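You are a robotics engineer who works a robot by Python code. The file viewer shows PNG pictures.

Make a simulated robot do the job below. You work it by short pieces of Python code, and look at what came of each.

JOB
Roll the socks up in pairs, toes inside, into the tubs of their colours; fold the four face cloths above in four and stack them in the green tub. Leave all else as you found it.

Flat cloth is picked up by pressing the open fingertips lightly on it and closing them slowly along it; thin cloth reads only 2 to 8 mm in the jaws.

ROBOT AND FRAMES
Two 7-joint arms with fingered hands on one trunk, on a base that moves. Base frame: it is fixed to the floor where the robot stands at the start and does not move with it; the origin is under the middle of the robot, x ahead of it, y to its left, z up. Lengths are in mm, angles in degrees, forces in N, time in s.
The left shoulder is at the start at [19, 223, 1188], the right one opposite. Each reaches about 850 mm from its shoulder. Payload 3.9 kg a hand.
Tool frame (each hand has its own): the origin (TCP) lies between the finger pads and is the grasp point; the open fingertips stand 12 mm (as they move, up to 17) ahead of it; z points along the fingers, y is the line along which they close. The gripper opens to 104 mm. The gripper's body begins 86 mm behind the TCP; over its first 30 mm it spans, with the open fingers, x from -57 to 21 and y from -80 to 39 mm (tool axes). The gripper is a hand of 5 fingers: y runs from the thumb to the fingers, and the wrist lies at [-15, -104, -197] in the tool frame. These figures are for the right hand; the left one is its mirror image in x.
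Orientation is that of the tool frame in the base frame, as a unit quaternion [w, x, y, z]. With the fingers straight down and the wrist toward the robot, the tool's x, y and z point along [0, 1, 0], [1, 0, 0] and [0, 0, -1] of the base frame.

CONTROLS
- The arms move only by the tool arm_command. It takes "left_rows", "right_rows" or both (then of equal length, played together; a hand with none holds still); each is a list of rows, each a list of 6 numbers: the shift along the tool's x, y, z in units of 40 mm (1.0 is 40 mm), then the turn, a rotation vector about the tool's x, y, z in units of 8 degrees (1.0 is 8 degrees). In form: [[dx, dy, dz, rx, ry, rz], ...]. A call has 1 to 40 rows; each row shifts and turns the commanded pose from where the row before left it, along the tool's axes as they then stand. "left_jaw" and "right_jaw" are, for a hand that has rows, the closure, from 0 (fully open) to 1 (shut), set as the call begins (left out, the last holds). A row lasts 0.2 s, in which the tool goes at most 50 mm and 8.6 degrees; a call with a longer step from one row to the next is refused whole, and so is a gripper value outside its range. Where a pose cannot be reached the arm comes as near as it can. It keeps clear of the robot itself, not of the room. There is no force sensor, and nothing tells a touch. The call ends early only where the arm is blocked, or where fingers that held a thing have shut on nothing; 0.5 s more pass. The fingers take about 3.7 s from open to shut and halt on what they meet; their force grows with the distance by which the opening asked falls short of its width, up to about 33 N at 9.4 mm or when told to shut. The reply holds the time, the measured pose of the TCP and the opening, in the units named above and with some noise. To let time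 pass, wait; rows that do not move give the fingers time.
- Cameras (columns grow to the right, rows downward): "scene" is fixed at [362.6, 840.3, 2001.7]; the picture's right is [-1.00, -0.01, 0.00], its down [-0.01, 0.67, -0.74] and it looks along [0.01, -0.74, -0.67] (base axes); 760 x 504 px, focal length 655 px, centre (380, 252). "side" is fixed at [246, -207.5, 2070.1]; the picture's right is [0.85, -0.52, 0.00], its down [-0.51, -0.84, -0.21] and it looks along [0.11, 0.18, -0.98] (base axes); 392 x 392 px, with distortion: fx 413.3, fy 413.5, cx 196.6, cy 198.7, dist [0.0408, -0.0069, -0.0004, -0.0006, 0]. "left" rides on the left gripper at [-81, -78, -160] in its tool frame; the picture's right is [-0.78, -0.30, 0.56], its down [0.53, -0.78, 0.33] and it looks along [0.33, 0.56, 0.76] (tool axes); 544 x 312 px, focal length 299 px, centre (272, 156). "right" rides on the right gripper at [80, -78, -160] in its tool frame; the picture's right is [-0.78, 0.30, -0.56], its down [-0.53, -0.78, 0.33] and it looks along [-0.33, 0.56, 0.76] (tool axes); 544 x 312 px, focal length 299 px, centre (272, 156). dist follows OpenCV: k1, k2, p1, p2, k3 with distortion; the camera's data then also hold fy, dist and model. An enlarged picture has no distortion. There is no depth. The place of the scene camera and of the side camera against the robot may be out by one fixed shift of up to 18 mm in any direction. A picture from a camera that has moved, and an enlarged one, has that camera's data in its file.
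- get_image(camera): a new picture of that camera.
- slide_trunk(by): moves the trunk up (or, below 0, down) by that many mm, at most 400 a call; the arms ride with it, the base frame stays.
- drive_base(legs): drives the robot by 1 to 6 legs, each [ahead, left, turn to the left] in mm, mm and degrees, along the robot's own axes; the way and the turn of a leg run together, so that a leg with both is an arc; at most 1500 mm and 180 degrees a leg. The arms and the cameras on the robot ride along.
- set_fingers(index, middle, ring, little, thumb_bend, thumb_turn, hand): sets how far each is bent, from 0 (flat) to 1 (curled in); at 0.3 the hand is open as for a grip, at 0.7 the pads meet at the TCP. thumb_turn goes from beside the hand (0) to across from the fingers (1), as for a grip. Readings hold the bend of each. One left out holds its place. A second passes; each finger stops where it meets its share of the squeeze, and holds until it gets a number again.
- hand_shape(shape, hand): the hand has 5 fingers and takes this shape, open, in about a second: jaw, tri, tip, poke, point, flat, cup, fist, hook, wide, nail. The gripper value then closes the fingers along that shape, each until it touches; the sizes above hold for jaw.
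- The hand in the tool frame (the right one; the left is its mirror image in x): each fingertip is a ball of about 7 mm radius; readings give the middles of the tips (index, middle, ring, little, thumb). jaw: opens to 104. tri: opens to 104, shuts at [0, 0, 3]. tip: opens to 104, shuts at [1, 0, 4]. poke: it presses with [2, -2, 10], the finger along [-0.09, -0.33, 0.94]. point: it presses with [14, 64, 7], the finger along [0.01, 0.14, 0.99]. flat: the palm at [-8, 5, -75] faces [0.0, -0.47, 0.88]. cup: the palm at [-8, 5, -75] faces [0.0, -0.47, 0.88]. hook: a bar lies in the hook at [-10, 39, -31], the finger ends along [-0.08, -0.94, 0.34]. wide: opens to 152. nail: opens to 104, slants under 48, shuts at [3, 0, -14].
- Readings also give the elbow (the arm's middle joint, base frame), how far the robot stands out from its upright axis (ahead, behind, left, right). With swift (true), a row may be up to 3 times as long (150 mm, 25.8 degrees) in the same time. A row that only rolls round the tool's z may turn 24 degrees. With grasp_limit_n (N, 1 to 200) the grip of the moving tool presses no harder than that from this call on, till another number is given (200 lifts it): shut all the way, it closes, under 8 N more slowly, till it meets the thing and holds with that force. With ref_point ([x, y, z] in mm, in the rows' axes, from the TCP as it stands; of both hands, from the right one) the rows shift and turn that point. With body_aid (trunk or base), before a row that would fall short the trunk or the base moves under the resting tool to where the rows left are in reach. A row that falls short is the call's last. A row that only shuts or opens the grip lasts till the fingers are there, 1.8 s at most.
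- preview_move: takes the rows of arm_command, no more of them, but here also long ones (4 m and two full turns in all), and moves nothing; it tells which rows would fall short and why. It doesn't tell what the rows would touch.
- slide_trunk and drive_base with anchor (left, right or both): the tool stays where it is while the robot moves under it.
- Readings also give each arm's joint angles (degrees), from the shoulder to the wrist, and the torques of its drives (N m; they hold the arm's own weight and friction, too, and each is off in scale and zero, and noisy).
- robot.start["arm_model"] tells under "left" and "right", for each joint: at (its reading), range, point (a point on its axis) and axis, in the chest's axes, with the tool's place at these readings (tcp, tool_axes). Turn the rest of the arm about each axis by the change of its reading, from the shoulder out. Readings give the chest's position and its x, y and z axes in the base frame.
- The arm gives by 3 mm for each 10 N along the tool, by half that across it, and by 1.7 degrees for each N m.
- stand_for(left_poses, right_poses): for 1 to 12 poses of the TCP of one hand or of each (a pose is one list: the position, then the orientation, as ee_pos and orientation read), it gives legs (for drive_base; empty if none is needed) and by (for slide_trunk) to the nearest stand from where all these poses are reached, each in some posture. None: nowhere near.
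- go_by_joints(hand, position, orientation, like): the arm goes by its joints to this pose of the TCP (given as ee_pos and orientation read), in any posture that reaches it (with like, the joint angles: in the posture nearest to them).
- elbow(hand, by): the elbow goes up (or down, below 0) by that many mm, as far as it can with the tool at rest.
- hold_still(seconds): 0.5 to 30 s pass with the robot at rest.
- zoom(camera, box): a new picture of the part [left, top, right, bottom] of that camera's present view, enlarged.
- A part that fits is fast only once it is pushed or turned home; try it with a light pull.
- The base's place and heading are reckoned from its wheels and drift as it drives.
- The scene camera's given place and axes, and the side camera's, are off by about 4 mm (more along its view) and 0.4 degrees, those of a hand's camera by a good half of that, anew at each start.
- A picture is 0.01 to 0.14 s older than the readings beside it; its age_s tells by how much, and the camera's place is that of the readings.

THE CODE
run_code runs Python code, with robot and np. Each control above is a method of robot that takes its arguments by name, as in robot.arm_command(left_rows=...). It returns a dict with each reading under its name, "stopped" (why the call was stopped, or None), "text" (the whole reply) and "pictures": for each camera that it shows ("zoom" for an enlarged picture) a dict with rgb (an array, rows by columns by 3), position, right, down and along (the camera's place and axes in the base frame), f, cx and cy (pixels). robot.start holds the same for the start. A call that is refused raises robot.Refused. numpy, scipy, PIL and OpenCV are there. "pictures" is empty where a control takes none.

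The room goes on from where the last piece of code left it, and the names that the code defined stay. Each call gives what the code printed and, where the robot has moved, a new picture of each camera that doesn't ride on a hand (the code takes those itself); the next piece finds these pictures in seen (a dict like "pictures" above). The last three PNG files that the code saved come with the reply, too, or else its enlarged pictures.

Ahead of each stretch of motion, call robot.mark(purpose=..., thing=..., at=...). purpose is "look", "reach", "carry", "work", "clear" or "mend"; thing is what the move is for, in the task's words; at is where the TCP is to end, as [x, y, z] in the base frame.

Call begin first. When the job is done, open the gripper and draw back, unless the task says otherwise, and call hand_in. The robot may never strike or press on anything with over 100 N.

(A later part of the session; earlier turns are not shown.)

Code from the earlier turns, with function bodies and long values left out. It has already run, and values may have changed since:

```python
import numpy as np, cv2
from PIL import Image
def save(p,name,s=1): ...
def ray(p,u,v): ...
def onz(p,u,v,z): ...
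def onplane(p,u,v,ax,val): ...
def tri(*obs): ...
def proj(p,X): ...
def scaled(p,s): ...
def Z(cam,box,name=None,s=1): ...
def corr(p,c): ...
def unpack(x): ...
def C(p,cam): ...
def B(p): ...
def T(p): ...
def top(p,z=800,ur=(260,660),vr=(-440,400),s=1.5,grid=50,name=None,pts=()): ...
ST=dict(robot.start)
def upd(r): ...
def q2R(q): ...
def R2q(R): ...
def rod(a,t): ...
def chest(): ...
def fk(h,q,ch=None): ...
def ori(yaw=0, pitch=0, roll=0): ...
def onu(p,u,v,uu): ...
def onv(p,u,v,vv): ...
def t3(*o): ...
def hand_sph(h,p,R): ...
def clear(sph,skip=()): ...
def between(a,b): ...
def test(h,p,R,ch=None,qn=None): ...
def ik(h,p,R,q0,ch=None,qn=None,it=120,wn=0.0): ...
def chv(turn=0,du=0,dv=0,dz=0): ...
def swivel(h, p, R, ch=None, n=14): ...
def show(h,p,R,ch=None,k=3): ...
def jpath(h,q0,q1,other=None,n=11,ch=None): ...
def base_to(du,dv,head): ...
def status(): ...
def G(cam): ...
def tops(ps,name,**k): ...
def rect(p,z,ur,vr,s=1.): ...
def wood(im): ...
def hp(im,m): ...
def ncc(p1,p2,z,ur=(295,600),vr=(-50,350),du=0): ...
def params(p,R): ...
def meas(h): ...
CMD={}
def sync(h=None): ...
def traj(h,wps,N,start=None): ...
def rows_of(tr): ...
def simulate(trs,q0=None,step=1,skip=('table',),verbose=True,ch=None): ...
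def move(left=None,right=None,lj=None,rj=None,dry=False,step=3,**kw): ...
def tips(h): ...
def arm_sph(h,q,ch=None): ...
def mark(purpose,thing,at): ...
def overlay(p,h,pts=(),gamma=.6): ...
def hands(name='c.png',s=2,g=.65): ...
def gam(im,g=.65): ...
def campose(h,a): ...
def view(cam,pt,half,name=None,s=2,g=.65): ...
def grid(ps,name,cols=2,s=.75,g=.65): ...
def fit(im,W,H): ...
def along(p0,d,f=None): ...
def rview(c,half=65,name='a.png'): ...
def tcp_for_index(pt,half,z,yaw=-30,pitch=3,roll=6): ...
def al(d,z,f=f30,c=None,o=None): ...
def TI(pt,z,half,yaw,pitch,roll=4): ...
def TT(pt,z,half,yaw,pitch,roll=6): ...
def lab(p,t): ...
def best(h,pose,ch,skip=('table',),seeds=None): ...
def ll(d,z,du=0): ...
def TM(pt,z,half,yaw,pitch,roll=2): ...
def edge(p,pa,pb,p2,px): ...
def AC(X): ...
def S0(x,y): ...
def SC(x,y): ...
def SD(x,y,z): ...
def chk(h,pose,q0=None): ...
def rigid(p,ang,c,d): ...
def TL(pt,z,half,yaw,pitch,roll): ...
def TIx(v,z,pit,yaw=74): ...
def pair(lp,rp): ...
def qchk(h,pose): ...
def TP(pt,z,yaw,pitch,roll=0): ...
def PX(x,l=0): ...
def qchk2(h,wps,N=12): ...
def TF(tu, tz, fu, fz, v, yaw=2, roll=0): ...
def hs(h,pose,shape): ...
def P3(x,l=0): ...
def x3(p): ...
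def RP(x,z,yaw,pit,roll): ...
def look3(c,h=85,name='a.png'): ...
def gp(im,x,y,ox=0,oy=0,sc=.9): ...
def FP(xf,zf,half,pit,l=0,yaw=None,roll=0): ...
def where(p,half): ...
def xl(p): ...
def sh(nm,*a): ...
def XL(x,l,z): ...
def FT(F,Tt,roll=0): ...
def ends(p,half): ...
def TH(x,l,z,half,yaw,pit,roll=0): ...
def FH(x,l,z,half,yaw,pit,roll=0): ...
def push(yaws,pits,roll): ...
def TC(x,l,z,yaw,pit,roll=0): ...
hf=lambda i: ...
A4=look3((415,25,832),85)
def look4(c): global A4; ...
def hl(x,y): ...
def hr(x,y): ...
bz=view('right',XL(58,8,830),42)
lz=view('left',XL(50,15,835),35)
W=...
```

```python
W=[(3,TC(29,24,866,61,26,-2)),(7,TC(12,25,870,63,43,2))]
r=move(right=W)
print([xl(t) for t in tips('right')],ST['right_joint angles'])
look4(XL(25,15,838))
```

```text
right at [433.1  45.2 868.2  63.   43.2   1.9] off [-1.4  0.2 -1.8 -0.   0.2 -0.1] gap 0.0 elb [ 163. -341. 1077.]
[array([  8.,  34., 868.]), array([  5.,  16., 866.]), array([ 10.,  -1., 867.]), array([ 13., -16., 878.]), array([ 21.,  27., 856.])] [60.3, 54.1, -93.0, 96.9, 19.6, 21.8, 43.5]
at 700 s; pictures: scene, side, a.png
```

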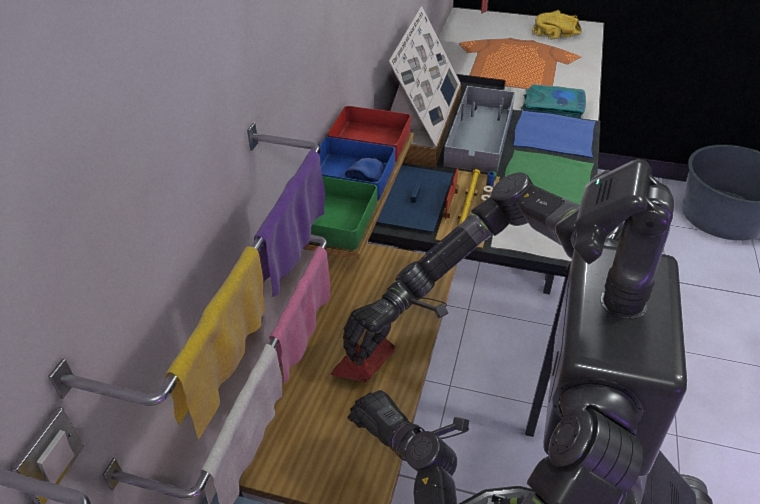

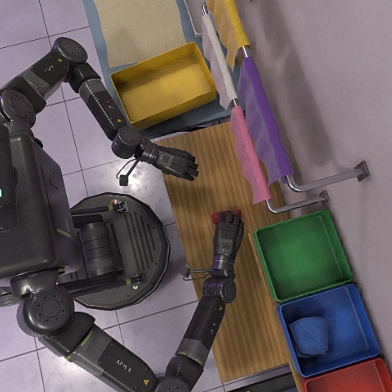

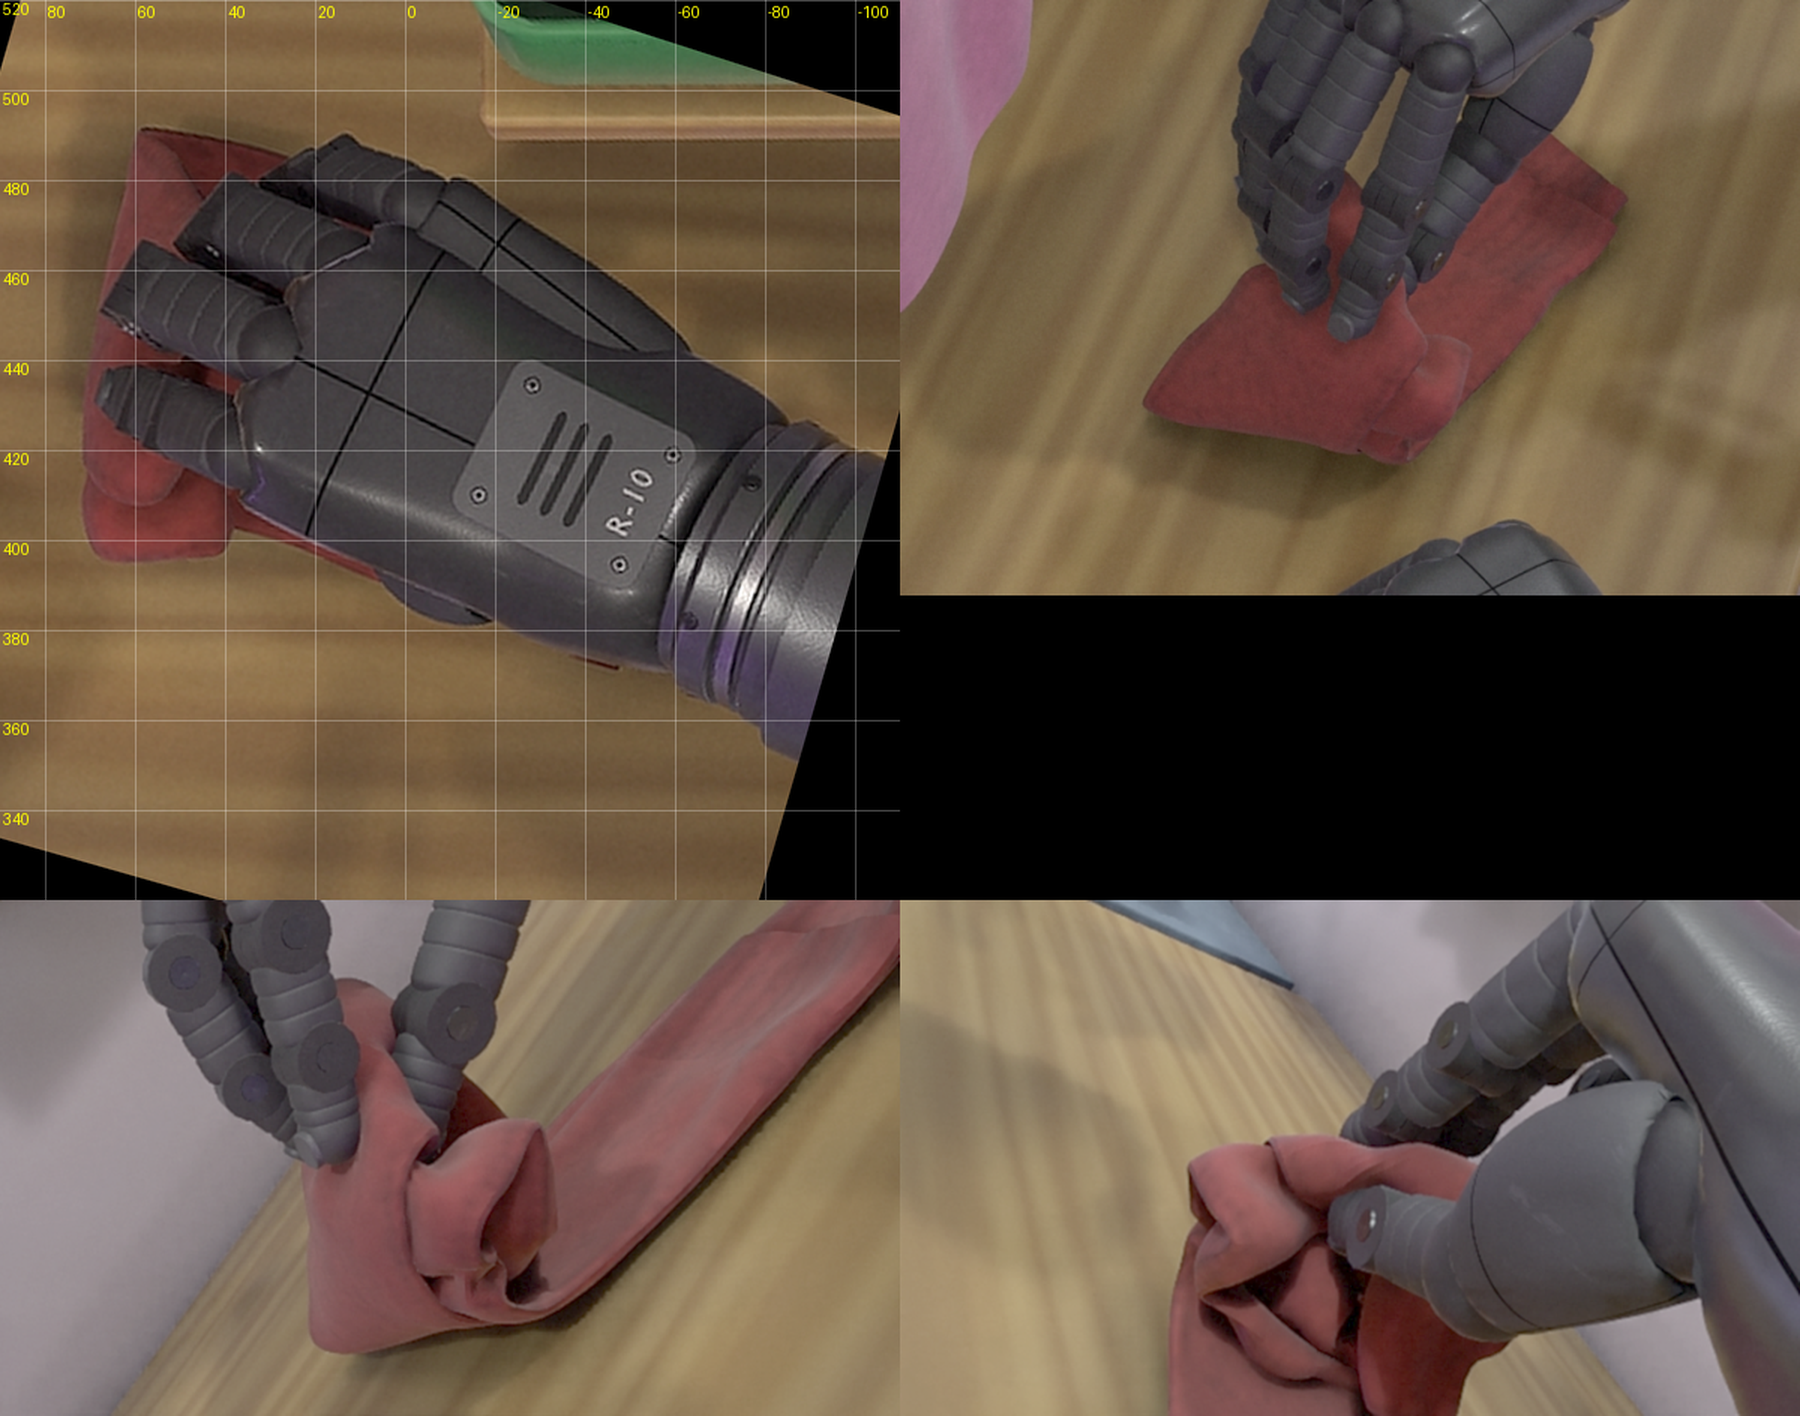

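```python
bz=view('right',XL(30,5,830),55);lz=view('left',XL(25,20,832),48)
grid([bz,lz],'a.png',cols=1,s=1,g=.45)
A5=(bz,lz)
```

```text
at 700 s; pictures: a.png
```

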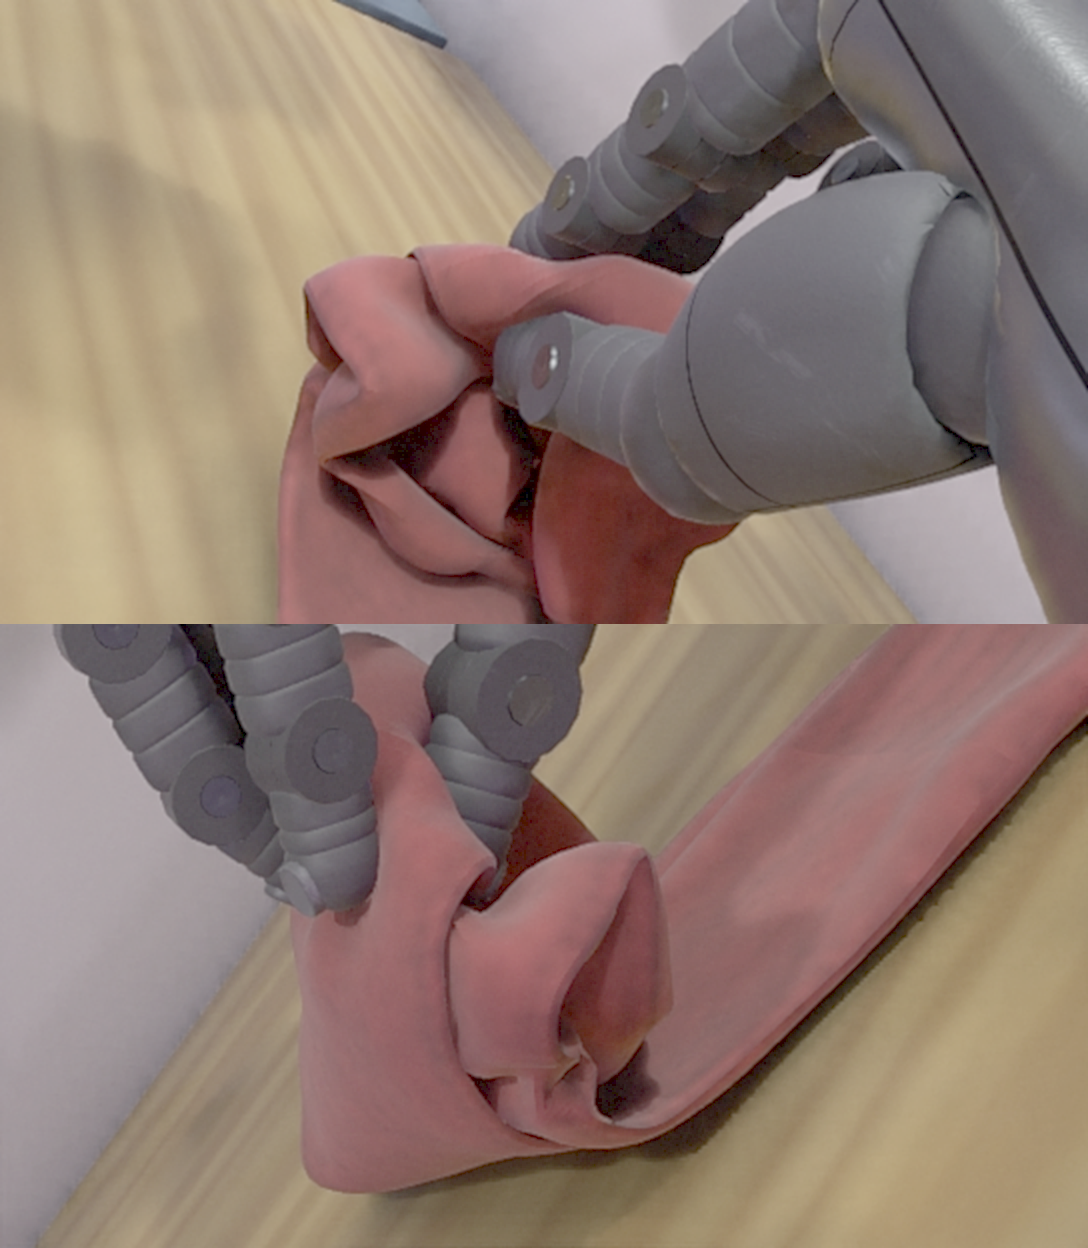

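```python
W=[(4,TC(-16,29,862,64,45,2)),(7,TC(2,28,848,64,44,2)),(12,TC(42,24,830,62,36,1))]
simulate({'right':traj('right',W,12)},step=3)
mark('work','red socks (tuck the toes)',W[-1][1])
r=move(right=W)
print([xl(t) for t in tips('right')],ST['right_joint angles'])
look4(XL(35,15,825))
```

```text
0 r [ 61  54 -94  97  19  22  44] e0 [(74, 'lowcloth', 'kn'), (113, 'shelf', 'heel')] | (96, 'fm', 'fm')
 3 r [ 60  50 -93  93  20  23  43] e0 [(75, 'lowcloth', 'kn'), (118, 'shelf', 'wrist')] | (84, 'fm', 'fm')
 6 r [ 59  50 -93  92  20  25  42] e0 [(88, 'lowcloth', 'kn'), (129, 'shelf', 'wrist')] | (87, 'fm', 'fm')
 9 r [ 59  53 -95  94  18  23  43] e0 [(104, 'lowcloth', 'kn'), (136, 'shelf', 'wrist')] | (101, 'fm', 'fm')
12 r [ 61  56 -98  98  17  18  44] e0 [(116, 'lowcloth', 'kn'), (136, 'shelf', 'wrist')] | (114, 'fm', 'fm')
right at [4.175e+02 1.960e+01 8.287e+02 6.220e+01 3.640e+01 8.000e-01] off [-1.1 -0.  -1.3  0.2  0.4 -0.2] gap 0.0 elb [ 153. -349. 1081.]
[array([ 38.,  32., 828.]), array([ 35.,  14., 826.]), array([ 41.,  -2., 828.]), array([ 43., -17., 839.]), array([ 52.,  25., 817.])] [60.1, 56.3, -96.5, 97.7, 16.8, 18.1, 43.9]
at 703 s; pictures: scene, side, a.png
```

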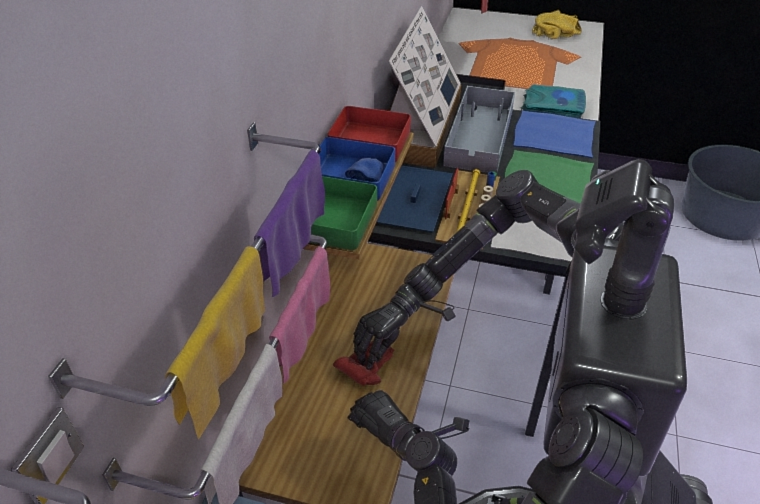

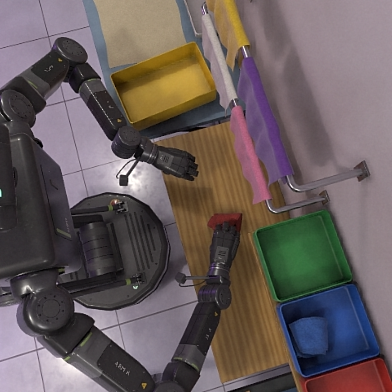

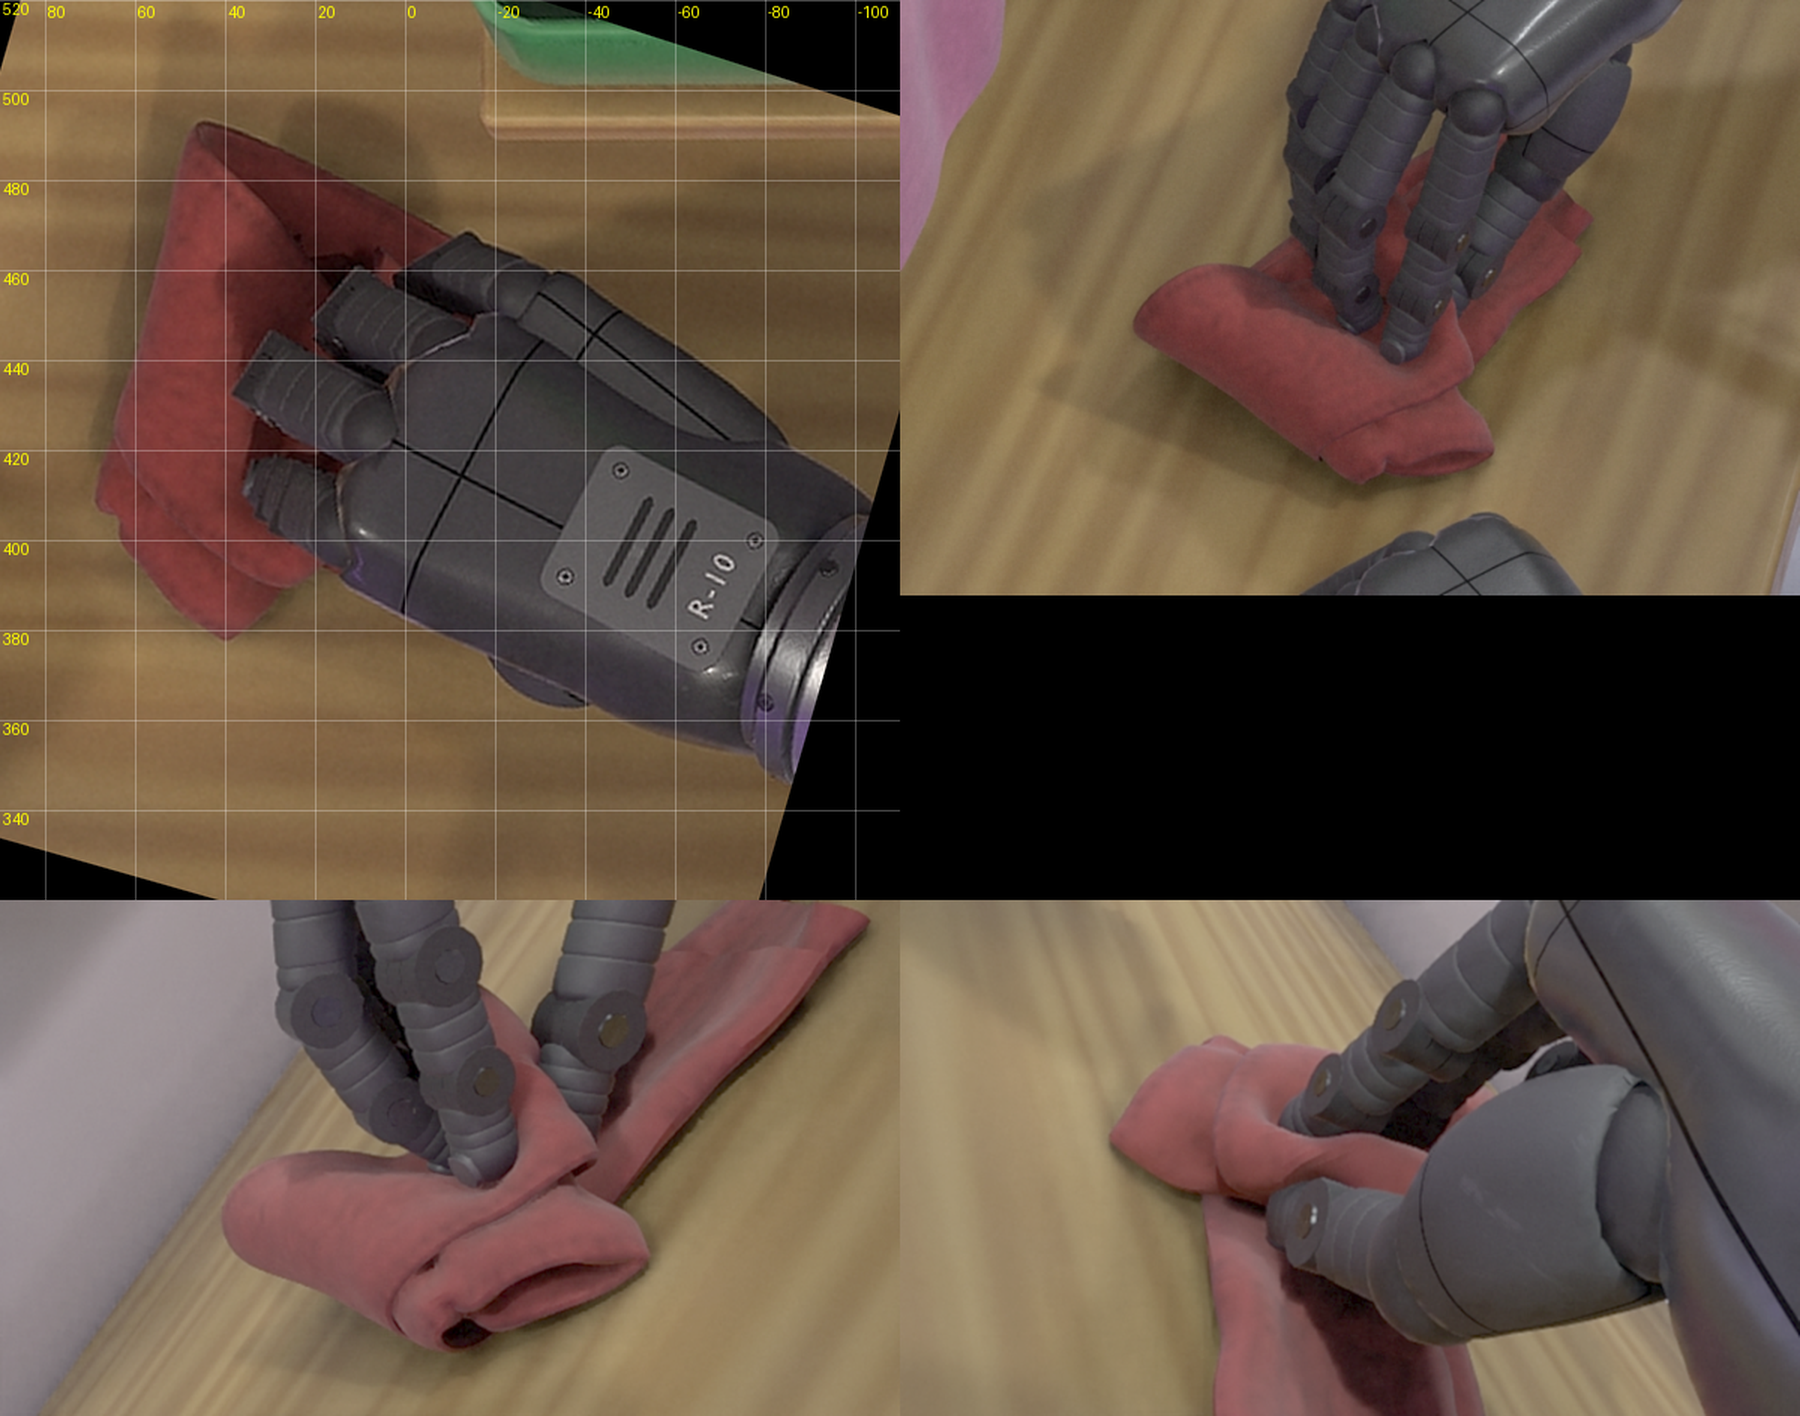

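```python
p0=CMD['right'].copy()
W=[(4,list(p0[:2])+[821,62,13,1]),(10,[385,56,820.5,41,8,1])]
simulate({'right':traj('right',W,10)},step=3)
mark('work','red socks (turn the packet)',W[-1][1])
r=move(right=W)
print(tips('right').round())
def look5(c,ur=(290,490),vr=(-60,140)):
    global A4
    a=view('scene',c,90,s=1);s2=view('side',(np.mean(ur),np.mean(vr),815),108,s=1.5)
    i1=top(s2,z=812,ur=ur,vr=vr,s=3,grid=20);i2=top(view('scene',(np.mean(ur),np.mean(vr),812),115,s=1),z=812,ur=ur,vr=vr,s=3,grid=20)
    bz=view('right',c,65);lz=view('left',c,62)
    im=np.hstack([np.array(i1),np.array(i2)])
    im2=np.hstack([cv2.resize(gam(p['rgb'],.55),(600,344),interpolation=cv2.INTER_AREA) for p in(lz,bz)])
    save(np.vstack([im,im2]),'a.png',1.5);A4=(a,s2,lz,bz)
look5((400,55,820))
```

```text
0 r [ 61  56 -97  97  17  18  45] e0 [(116, 'lowcloth', 'kn'), (136, 'shelf', 'wrist')] | (114, 'fm', 'fm')
 3 r [  90   48 -127  102   13    5   64] e0 [(84, 'shelf', 'wrist'), (98, 'bracket', 'wrist')] | (109, 'fm', 'fm')
 6 r [  96   43 -134  106   17   -7   70] e0 [(81, 'shelf', 'wrist'), (96, 'bracket', 'wrist')] | (100, 'fm', 'kn')
 9 r [  89   43 -124  116   17  -31   77] e0 [(117, 'shelf', 'wrist'), (119, 'lowcloth', 'palm')] | (73, 'fm', 'kn')
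10 r [  88   42 -123  117   16  -34   79] e0 [(121, 'lowcloth', 'palm'), (121, 'shelf', 'wrist')] | (70, 'fm', 'kn')
right at [3.850e+02 5.570e+01 8.209e+02 4.090e+01 8.400e+00 7.000e-01] off [-0.  -0.3  0.4 -0.1  0.4 -0.3] gap 0.0 elb [ 235. -300. 1153.]
[[384.  63. 818.]
 [395.  49. 818.]
 [402.  34. 821.]
 [413.  25. 832.]
 [374.  46. 814.]]
at 705 s; pictures: scene, side, a.png
```

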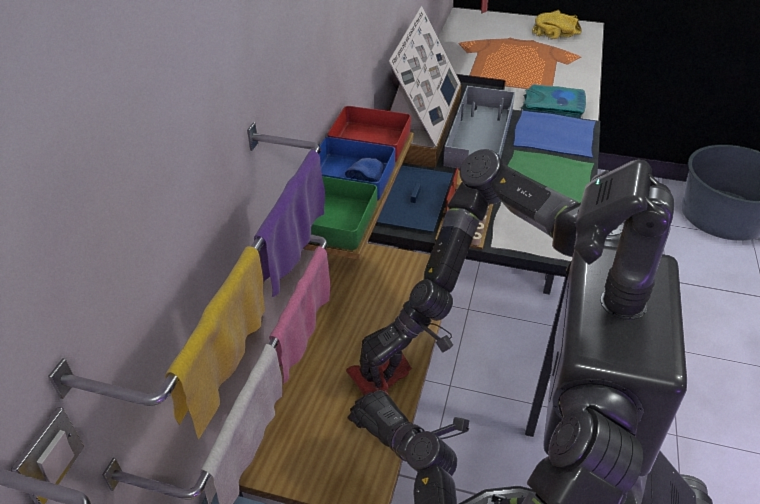

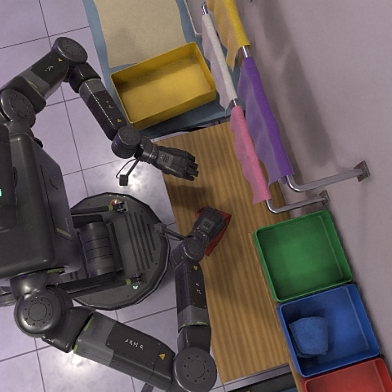

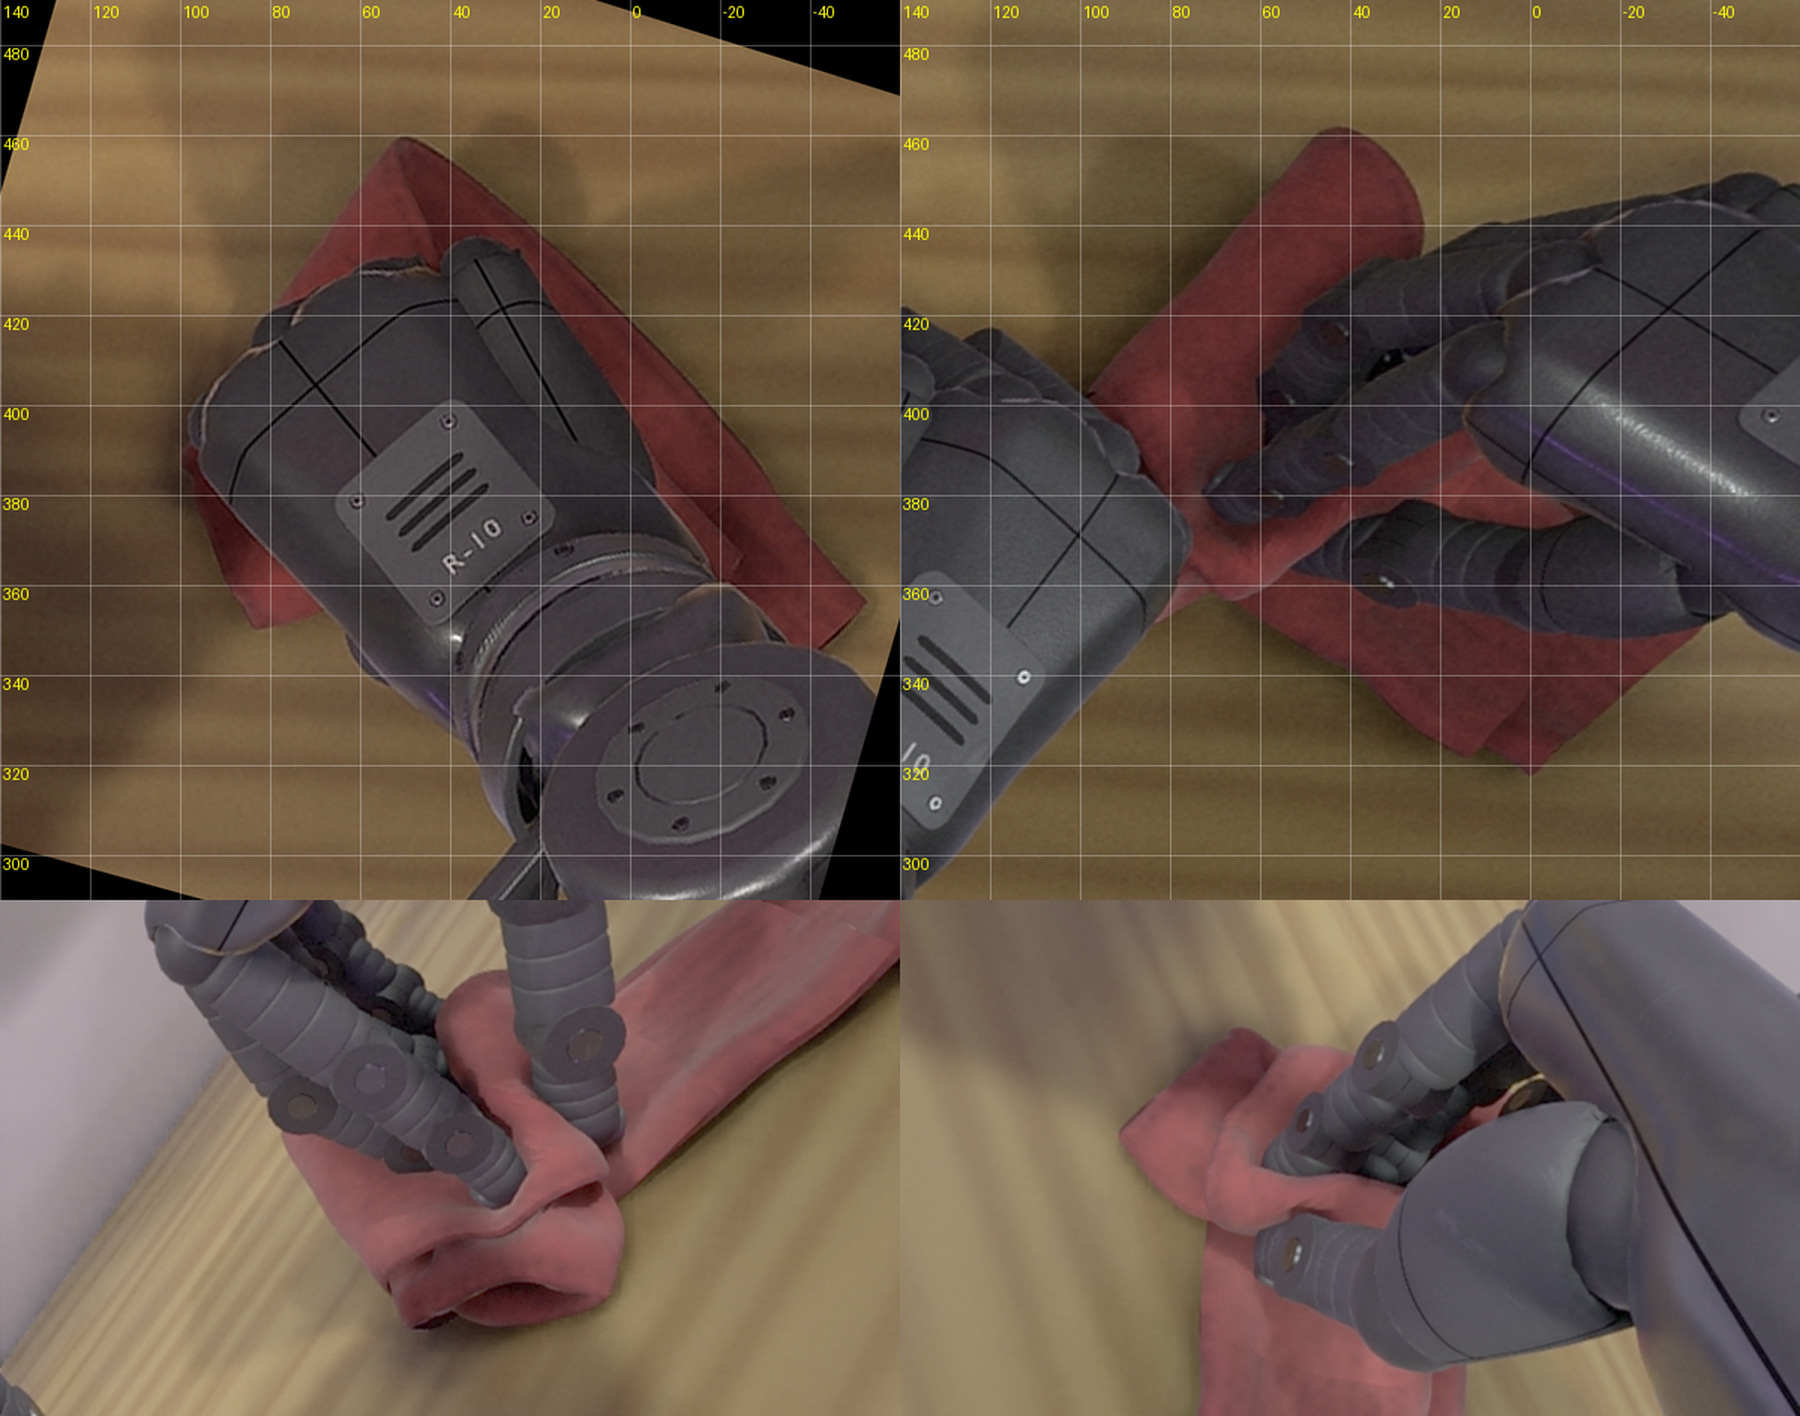

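```python
YW=47;c0=np.array([428.,70.]);d=np.array([-np.cos(np.radians(YW)),-np.sin(np.radians(YW))]);n=np.array([-np.sin(np.radians(YW)),np.cos(np.radians(YW))])
print(ends(CMD['right'],9.5),[xl(t) for t in tips('right')])
F0=ends(CMD['right'],9.5)[0]
hf=lambda i:min(31,9.5+max(0,i-.4)*2.8)
W=[(2,FH(F0[0],F0[1],819,hf(2),41,3,1)),(5,FH(F0[0],F0[1],819,hf(5),43,-3,0)),(9,FH(F0[0],F0[1],819,31,46,-6,-1))]
tr=traj('right',W,9)
for i in(2,4,6,9): print(i,ends(tr[i],hf(i)))
mark('work','red socks (let the nose go)',W[-1][1])
r=move(right=W,rj=1-48/104,grasp_limit_n=200)
print([xl(t) for t in tips('right')])
look5(XL(50,12,820))
```

```text
[array([ 30.,  21., 819.]), array([ 48.,  23., 816.])] [array([ 35.,  28., 818.]), array([ 38.,  10., 818.]), array([ 44.,  -5., 821.]), array([ 44., -20., 832.]), array([ 54.,  23., 814.])]
2 [array([ 30.,  21., 819.]), array([ 58.,  24., 818.])]
4 [array([ 30.,  21., 819.]), array([ 69.,  24., 820.])]
6 [array([ 30.,  21., 819.]), array([ 80.,  24., 823.])]
9 [array([ 30.,  21., 819.]), array([ 92.,  22., 825.])]
right at [369.9  41.4 824.6  46.   -5.7  -0.9] off [-1.1  0.9 -0.9 -0.   0.3  0.1] gap 45.6 elb [ 256. -275. 1195.]
[array([ 33.,  28., 816.]), array([ 31.,  12., 817.]), array([ 29.,  -4., 822.]), array([ 27., -19., 834.]), array([ 92.,  24., 825.])]
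at 708 s; pictures: scene, side, a.png
```

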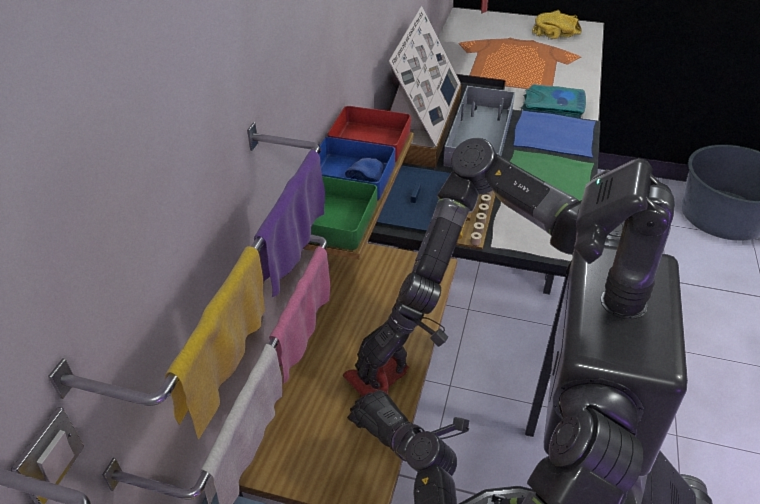

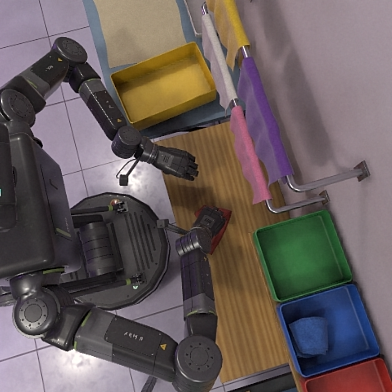

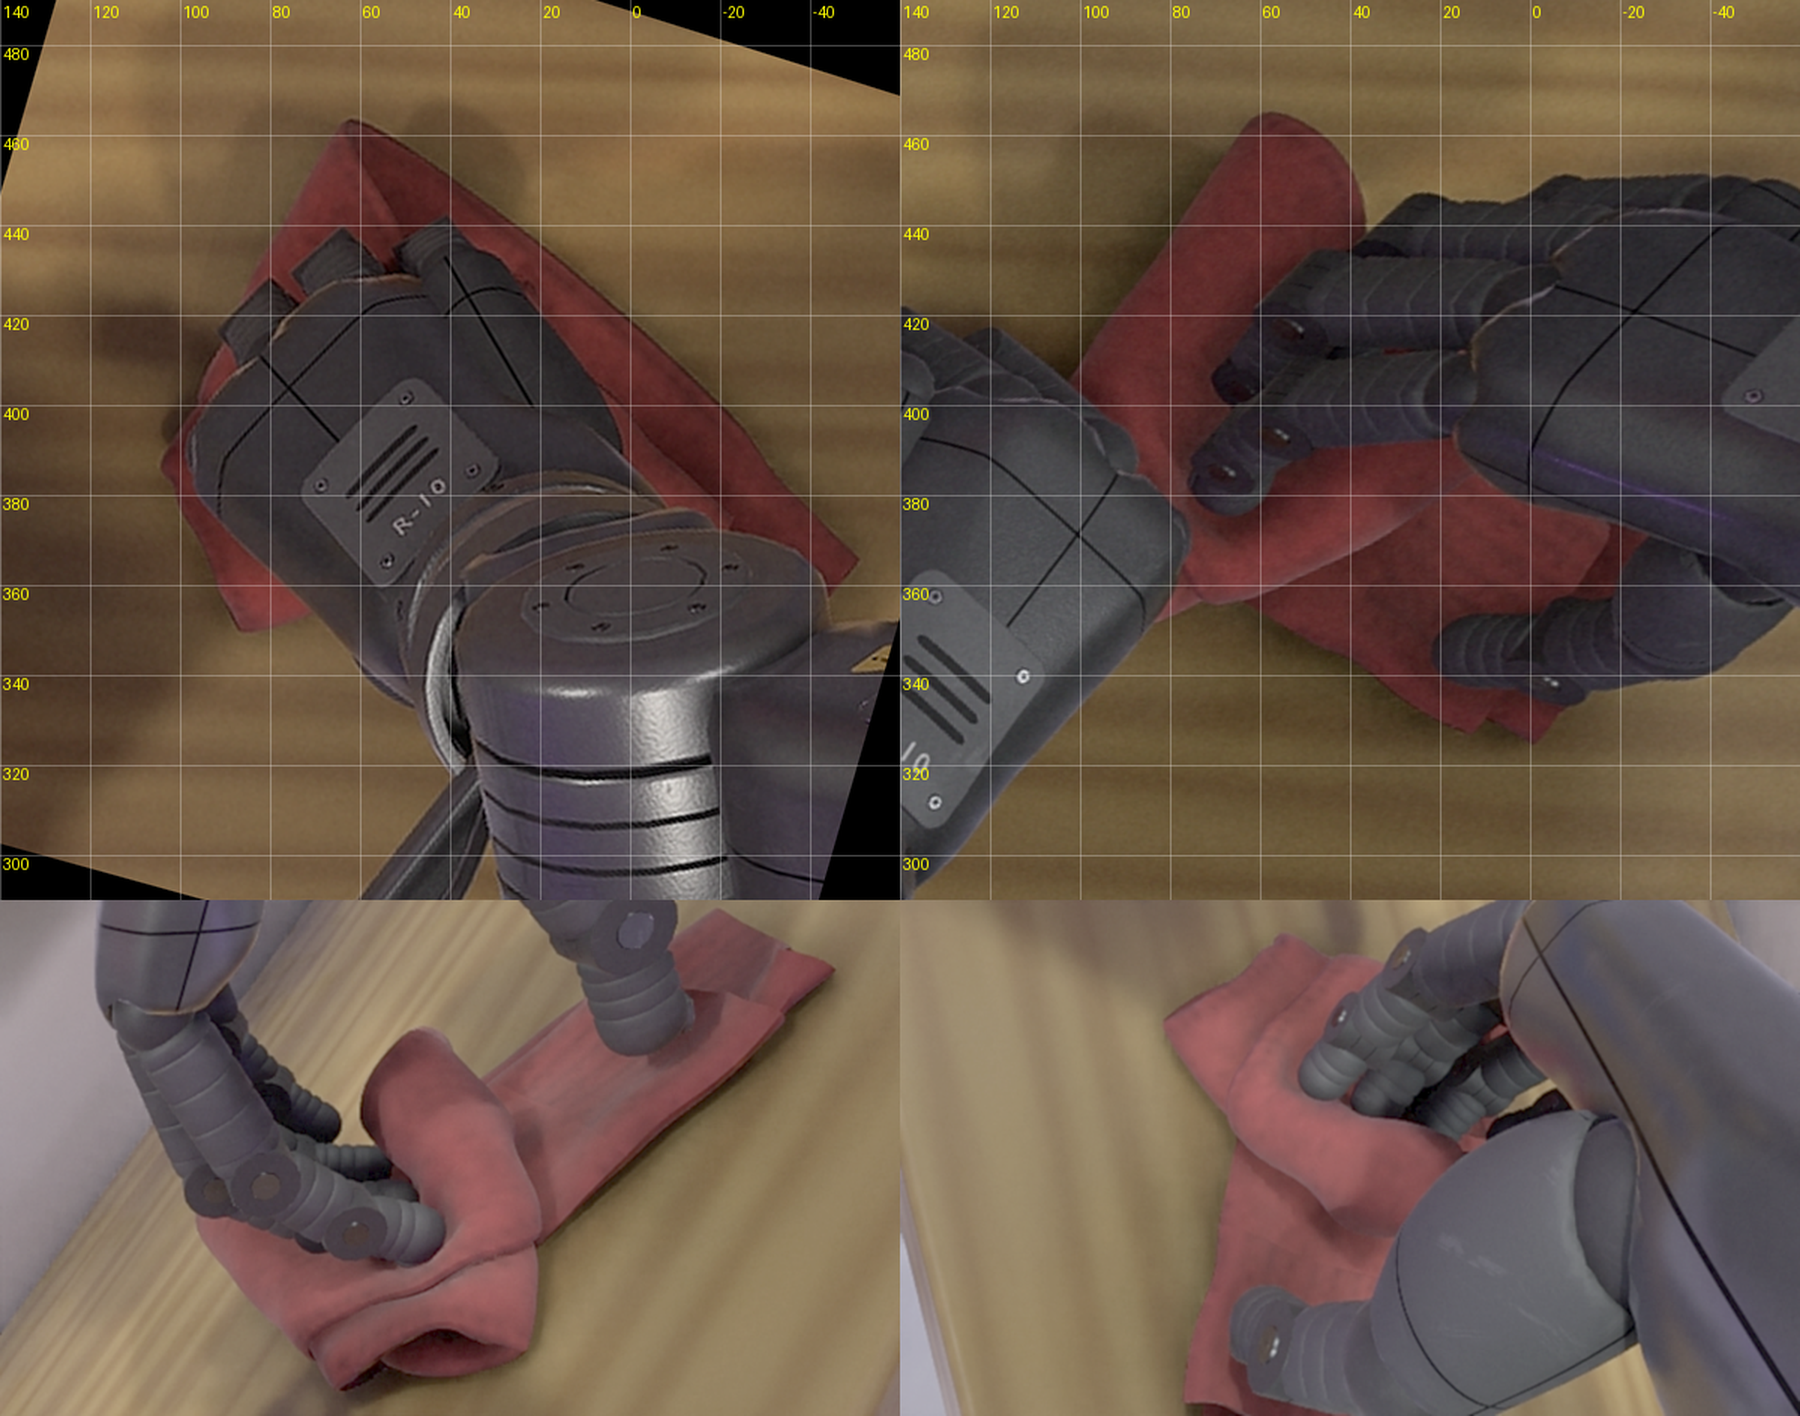

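```python
W=[(3,TH(88,21,868,30,49,-7,-2)),(7,TH(24,13,866,30,57,-9,-4))]
tr=traj('right',W,7);simulate({'right':tr},step=3)
for i in range(8): print(i,ends(tr[i],30))
mark('reach','red socks (back fold)',TH(19,12,821,24,57,-12,-4))
r=move(right=W)
print([xl(t) for t in tips('right')])
look5(XL(30,12,822))
```

```text
0 r [  96   38 -127  115   47  -36   55] e0 [(89, 'shelf', 'wrist'), (102, 'tubs', 'wrist')] | (72, 'fm', 'kn')
 3 r [ 105   37 -128  117   58  -35   48] e0 [(78, 'shelf', 'wrist'), (85, 'lowcloth', 'palm')] | (62, 'fm', 'fm')
 6 r [ 106   25 -130  105   73  -30   33] e0 [(49, 'lowcloth', 'palm'), (51, 'shelf', 'fore')] | (31, 'fm', 'kn')
 7 r [ 106   24 -130  103   75  -30   30] e0 [(44, 'lowcloth', 'palm'), (47, 'shelf', 'fore')] | (30, 'fm', 'kn')
0 [array([ 31.,  21., 819.]), array([ 91.,  22., 825.])]
1 [array([ 31.,  21., 830.]), array([ 90.,  22., 836.])]
2 [array([ 30.,  22., 850.]), array([ 89.,  21., 857.])]
3 [array([ 28.,  23., 861.]), array([ 88.,  21., 868.])]
4 [array([ 18.,  24., 860.]), array([ 77.,  20., 868.])]
5 [array([ -4.,  24., 858.]), array([ 55.,  17., 867.])]
6 [array([-25.,  23., 857.]), array([ 34.,  14., 866.])]
7 [array([-34.,  23., 857.]), array([ 24.,  13., 866.])]
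right at [416.8  86.8 862.7  56.9  -8.8  -4. ] off [-1.6  0.1 -1.8 -0.1  0.2  0. ] gap 48.7 elb [ 285. -218. 1232.]
[array([-33.,  30., 854.]), array([-37.,  14., 856.]), array([-41.,  -1., 859.]), array([-46., -15., 873.]), array([ 27.,  14., 865.])]
at 710 s; pictures: scene, side, a.png
```

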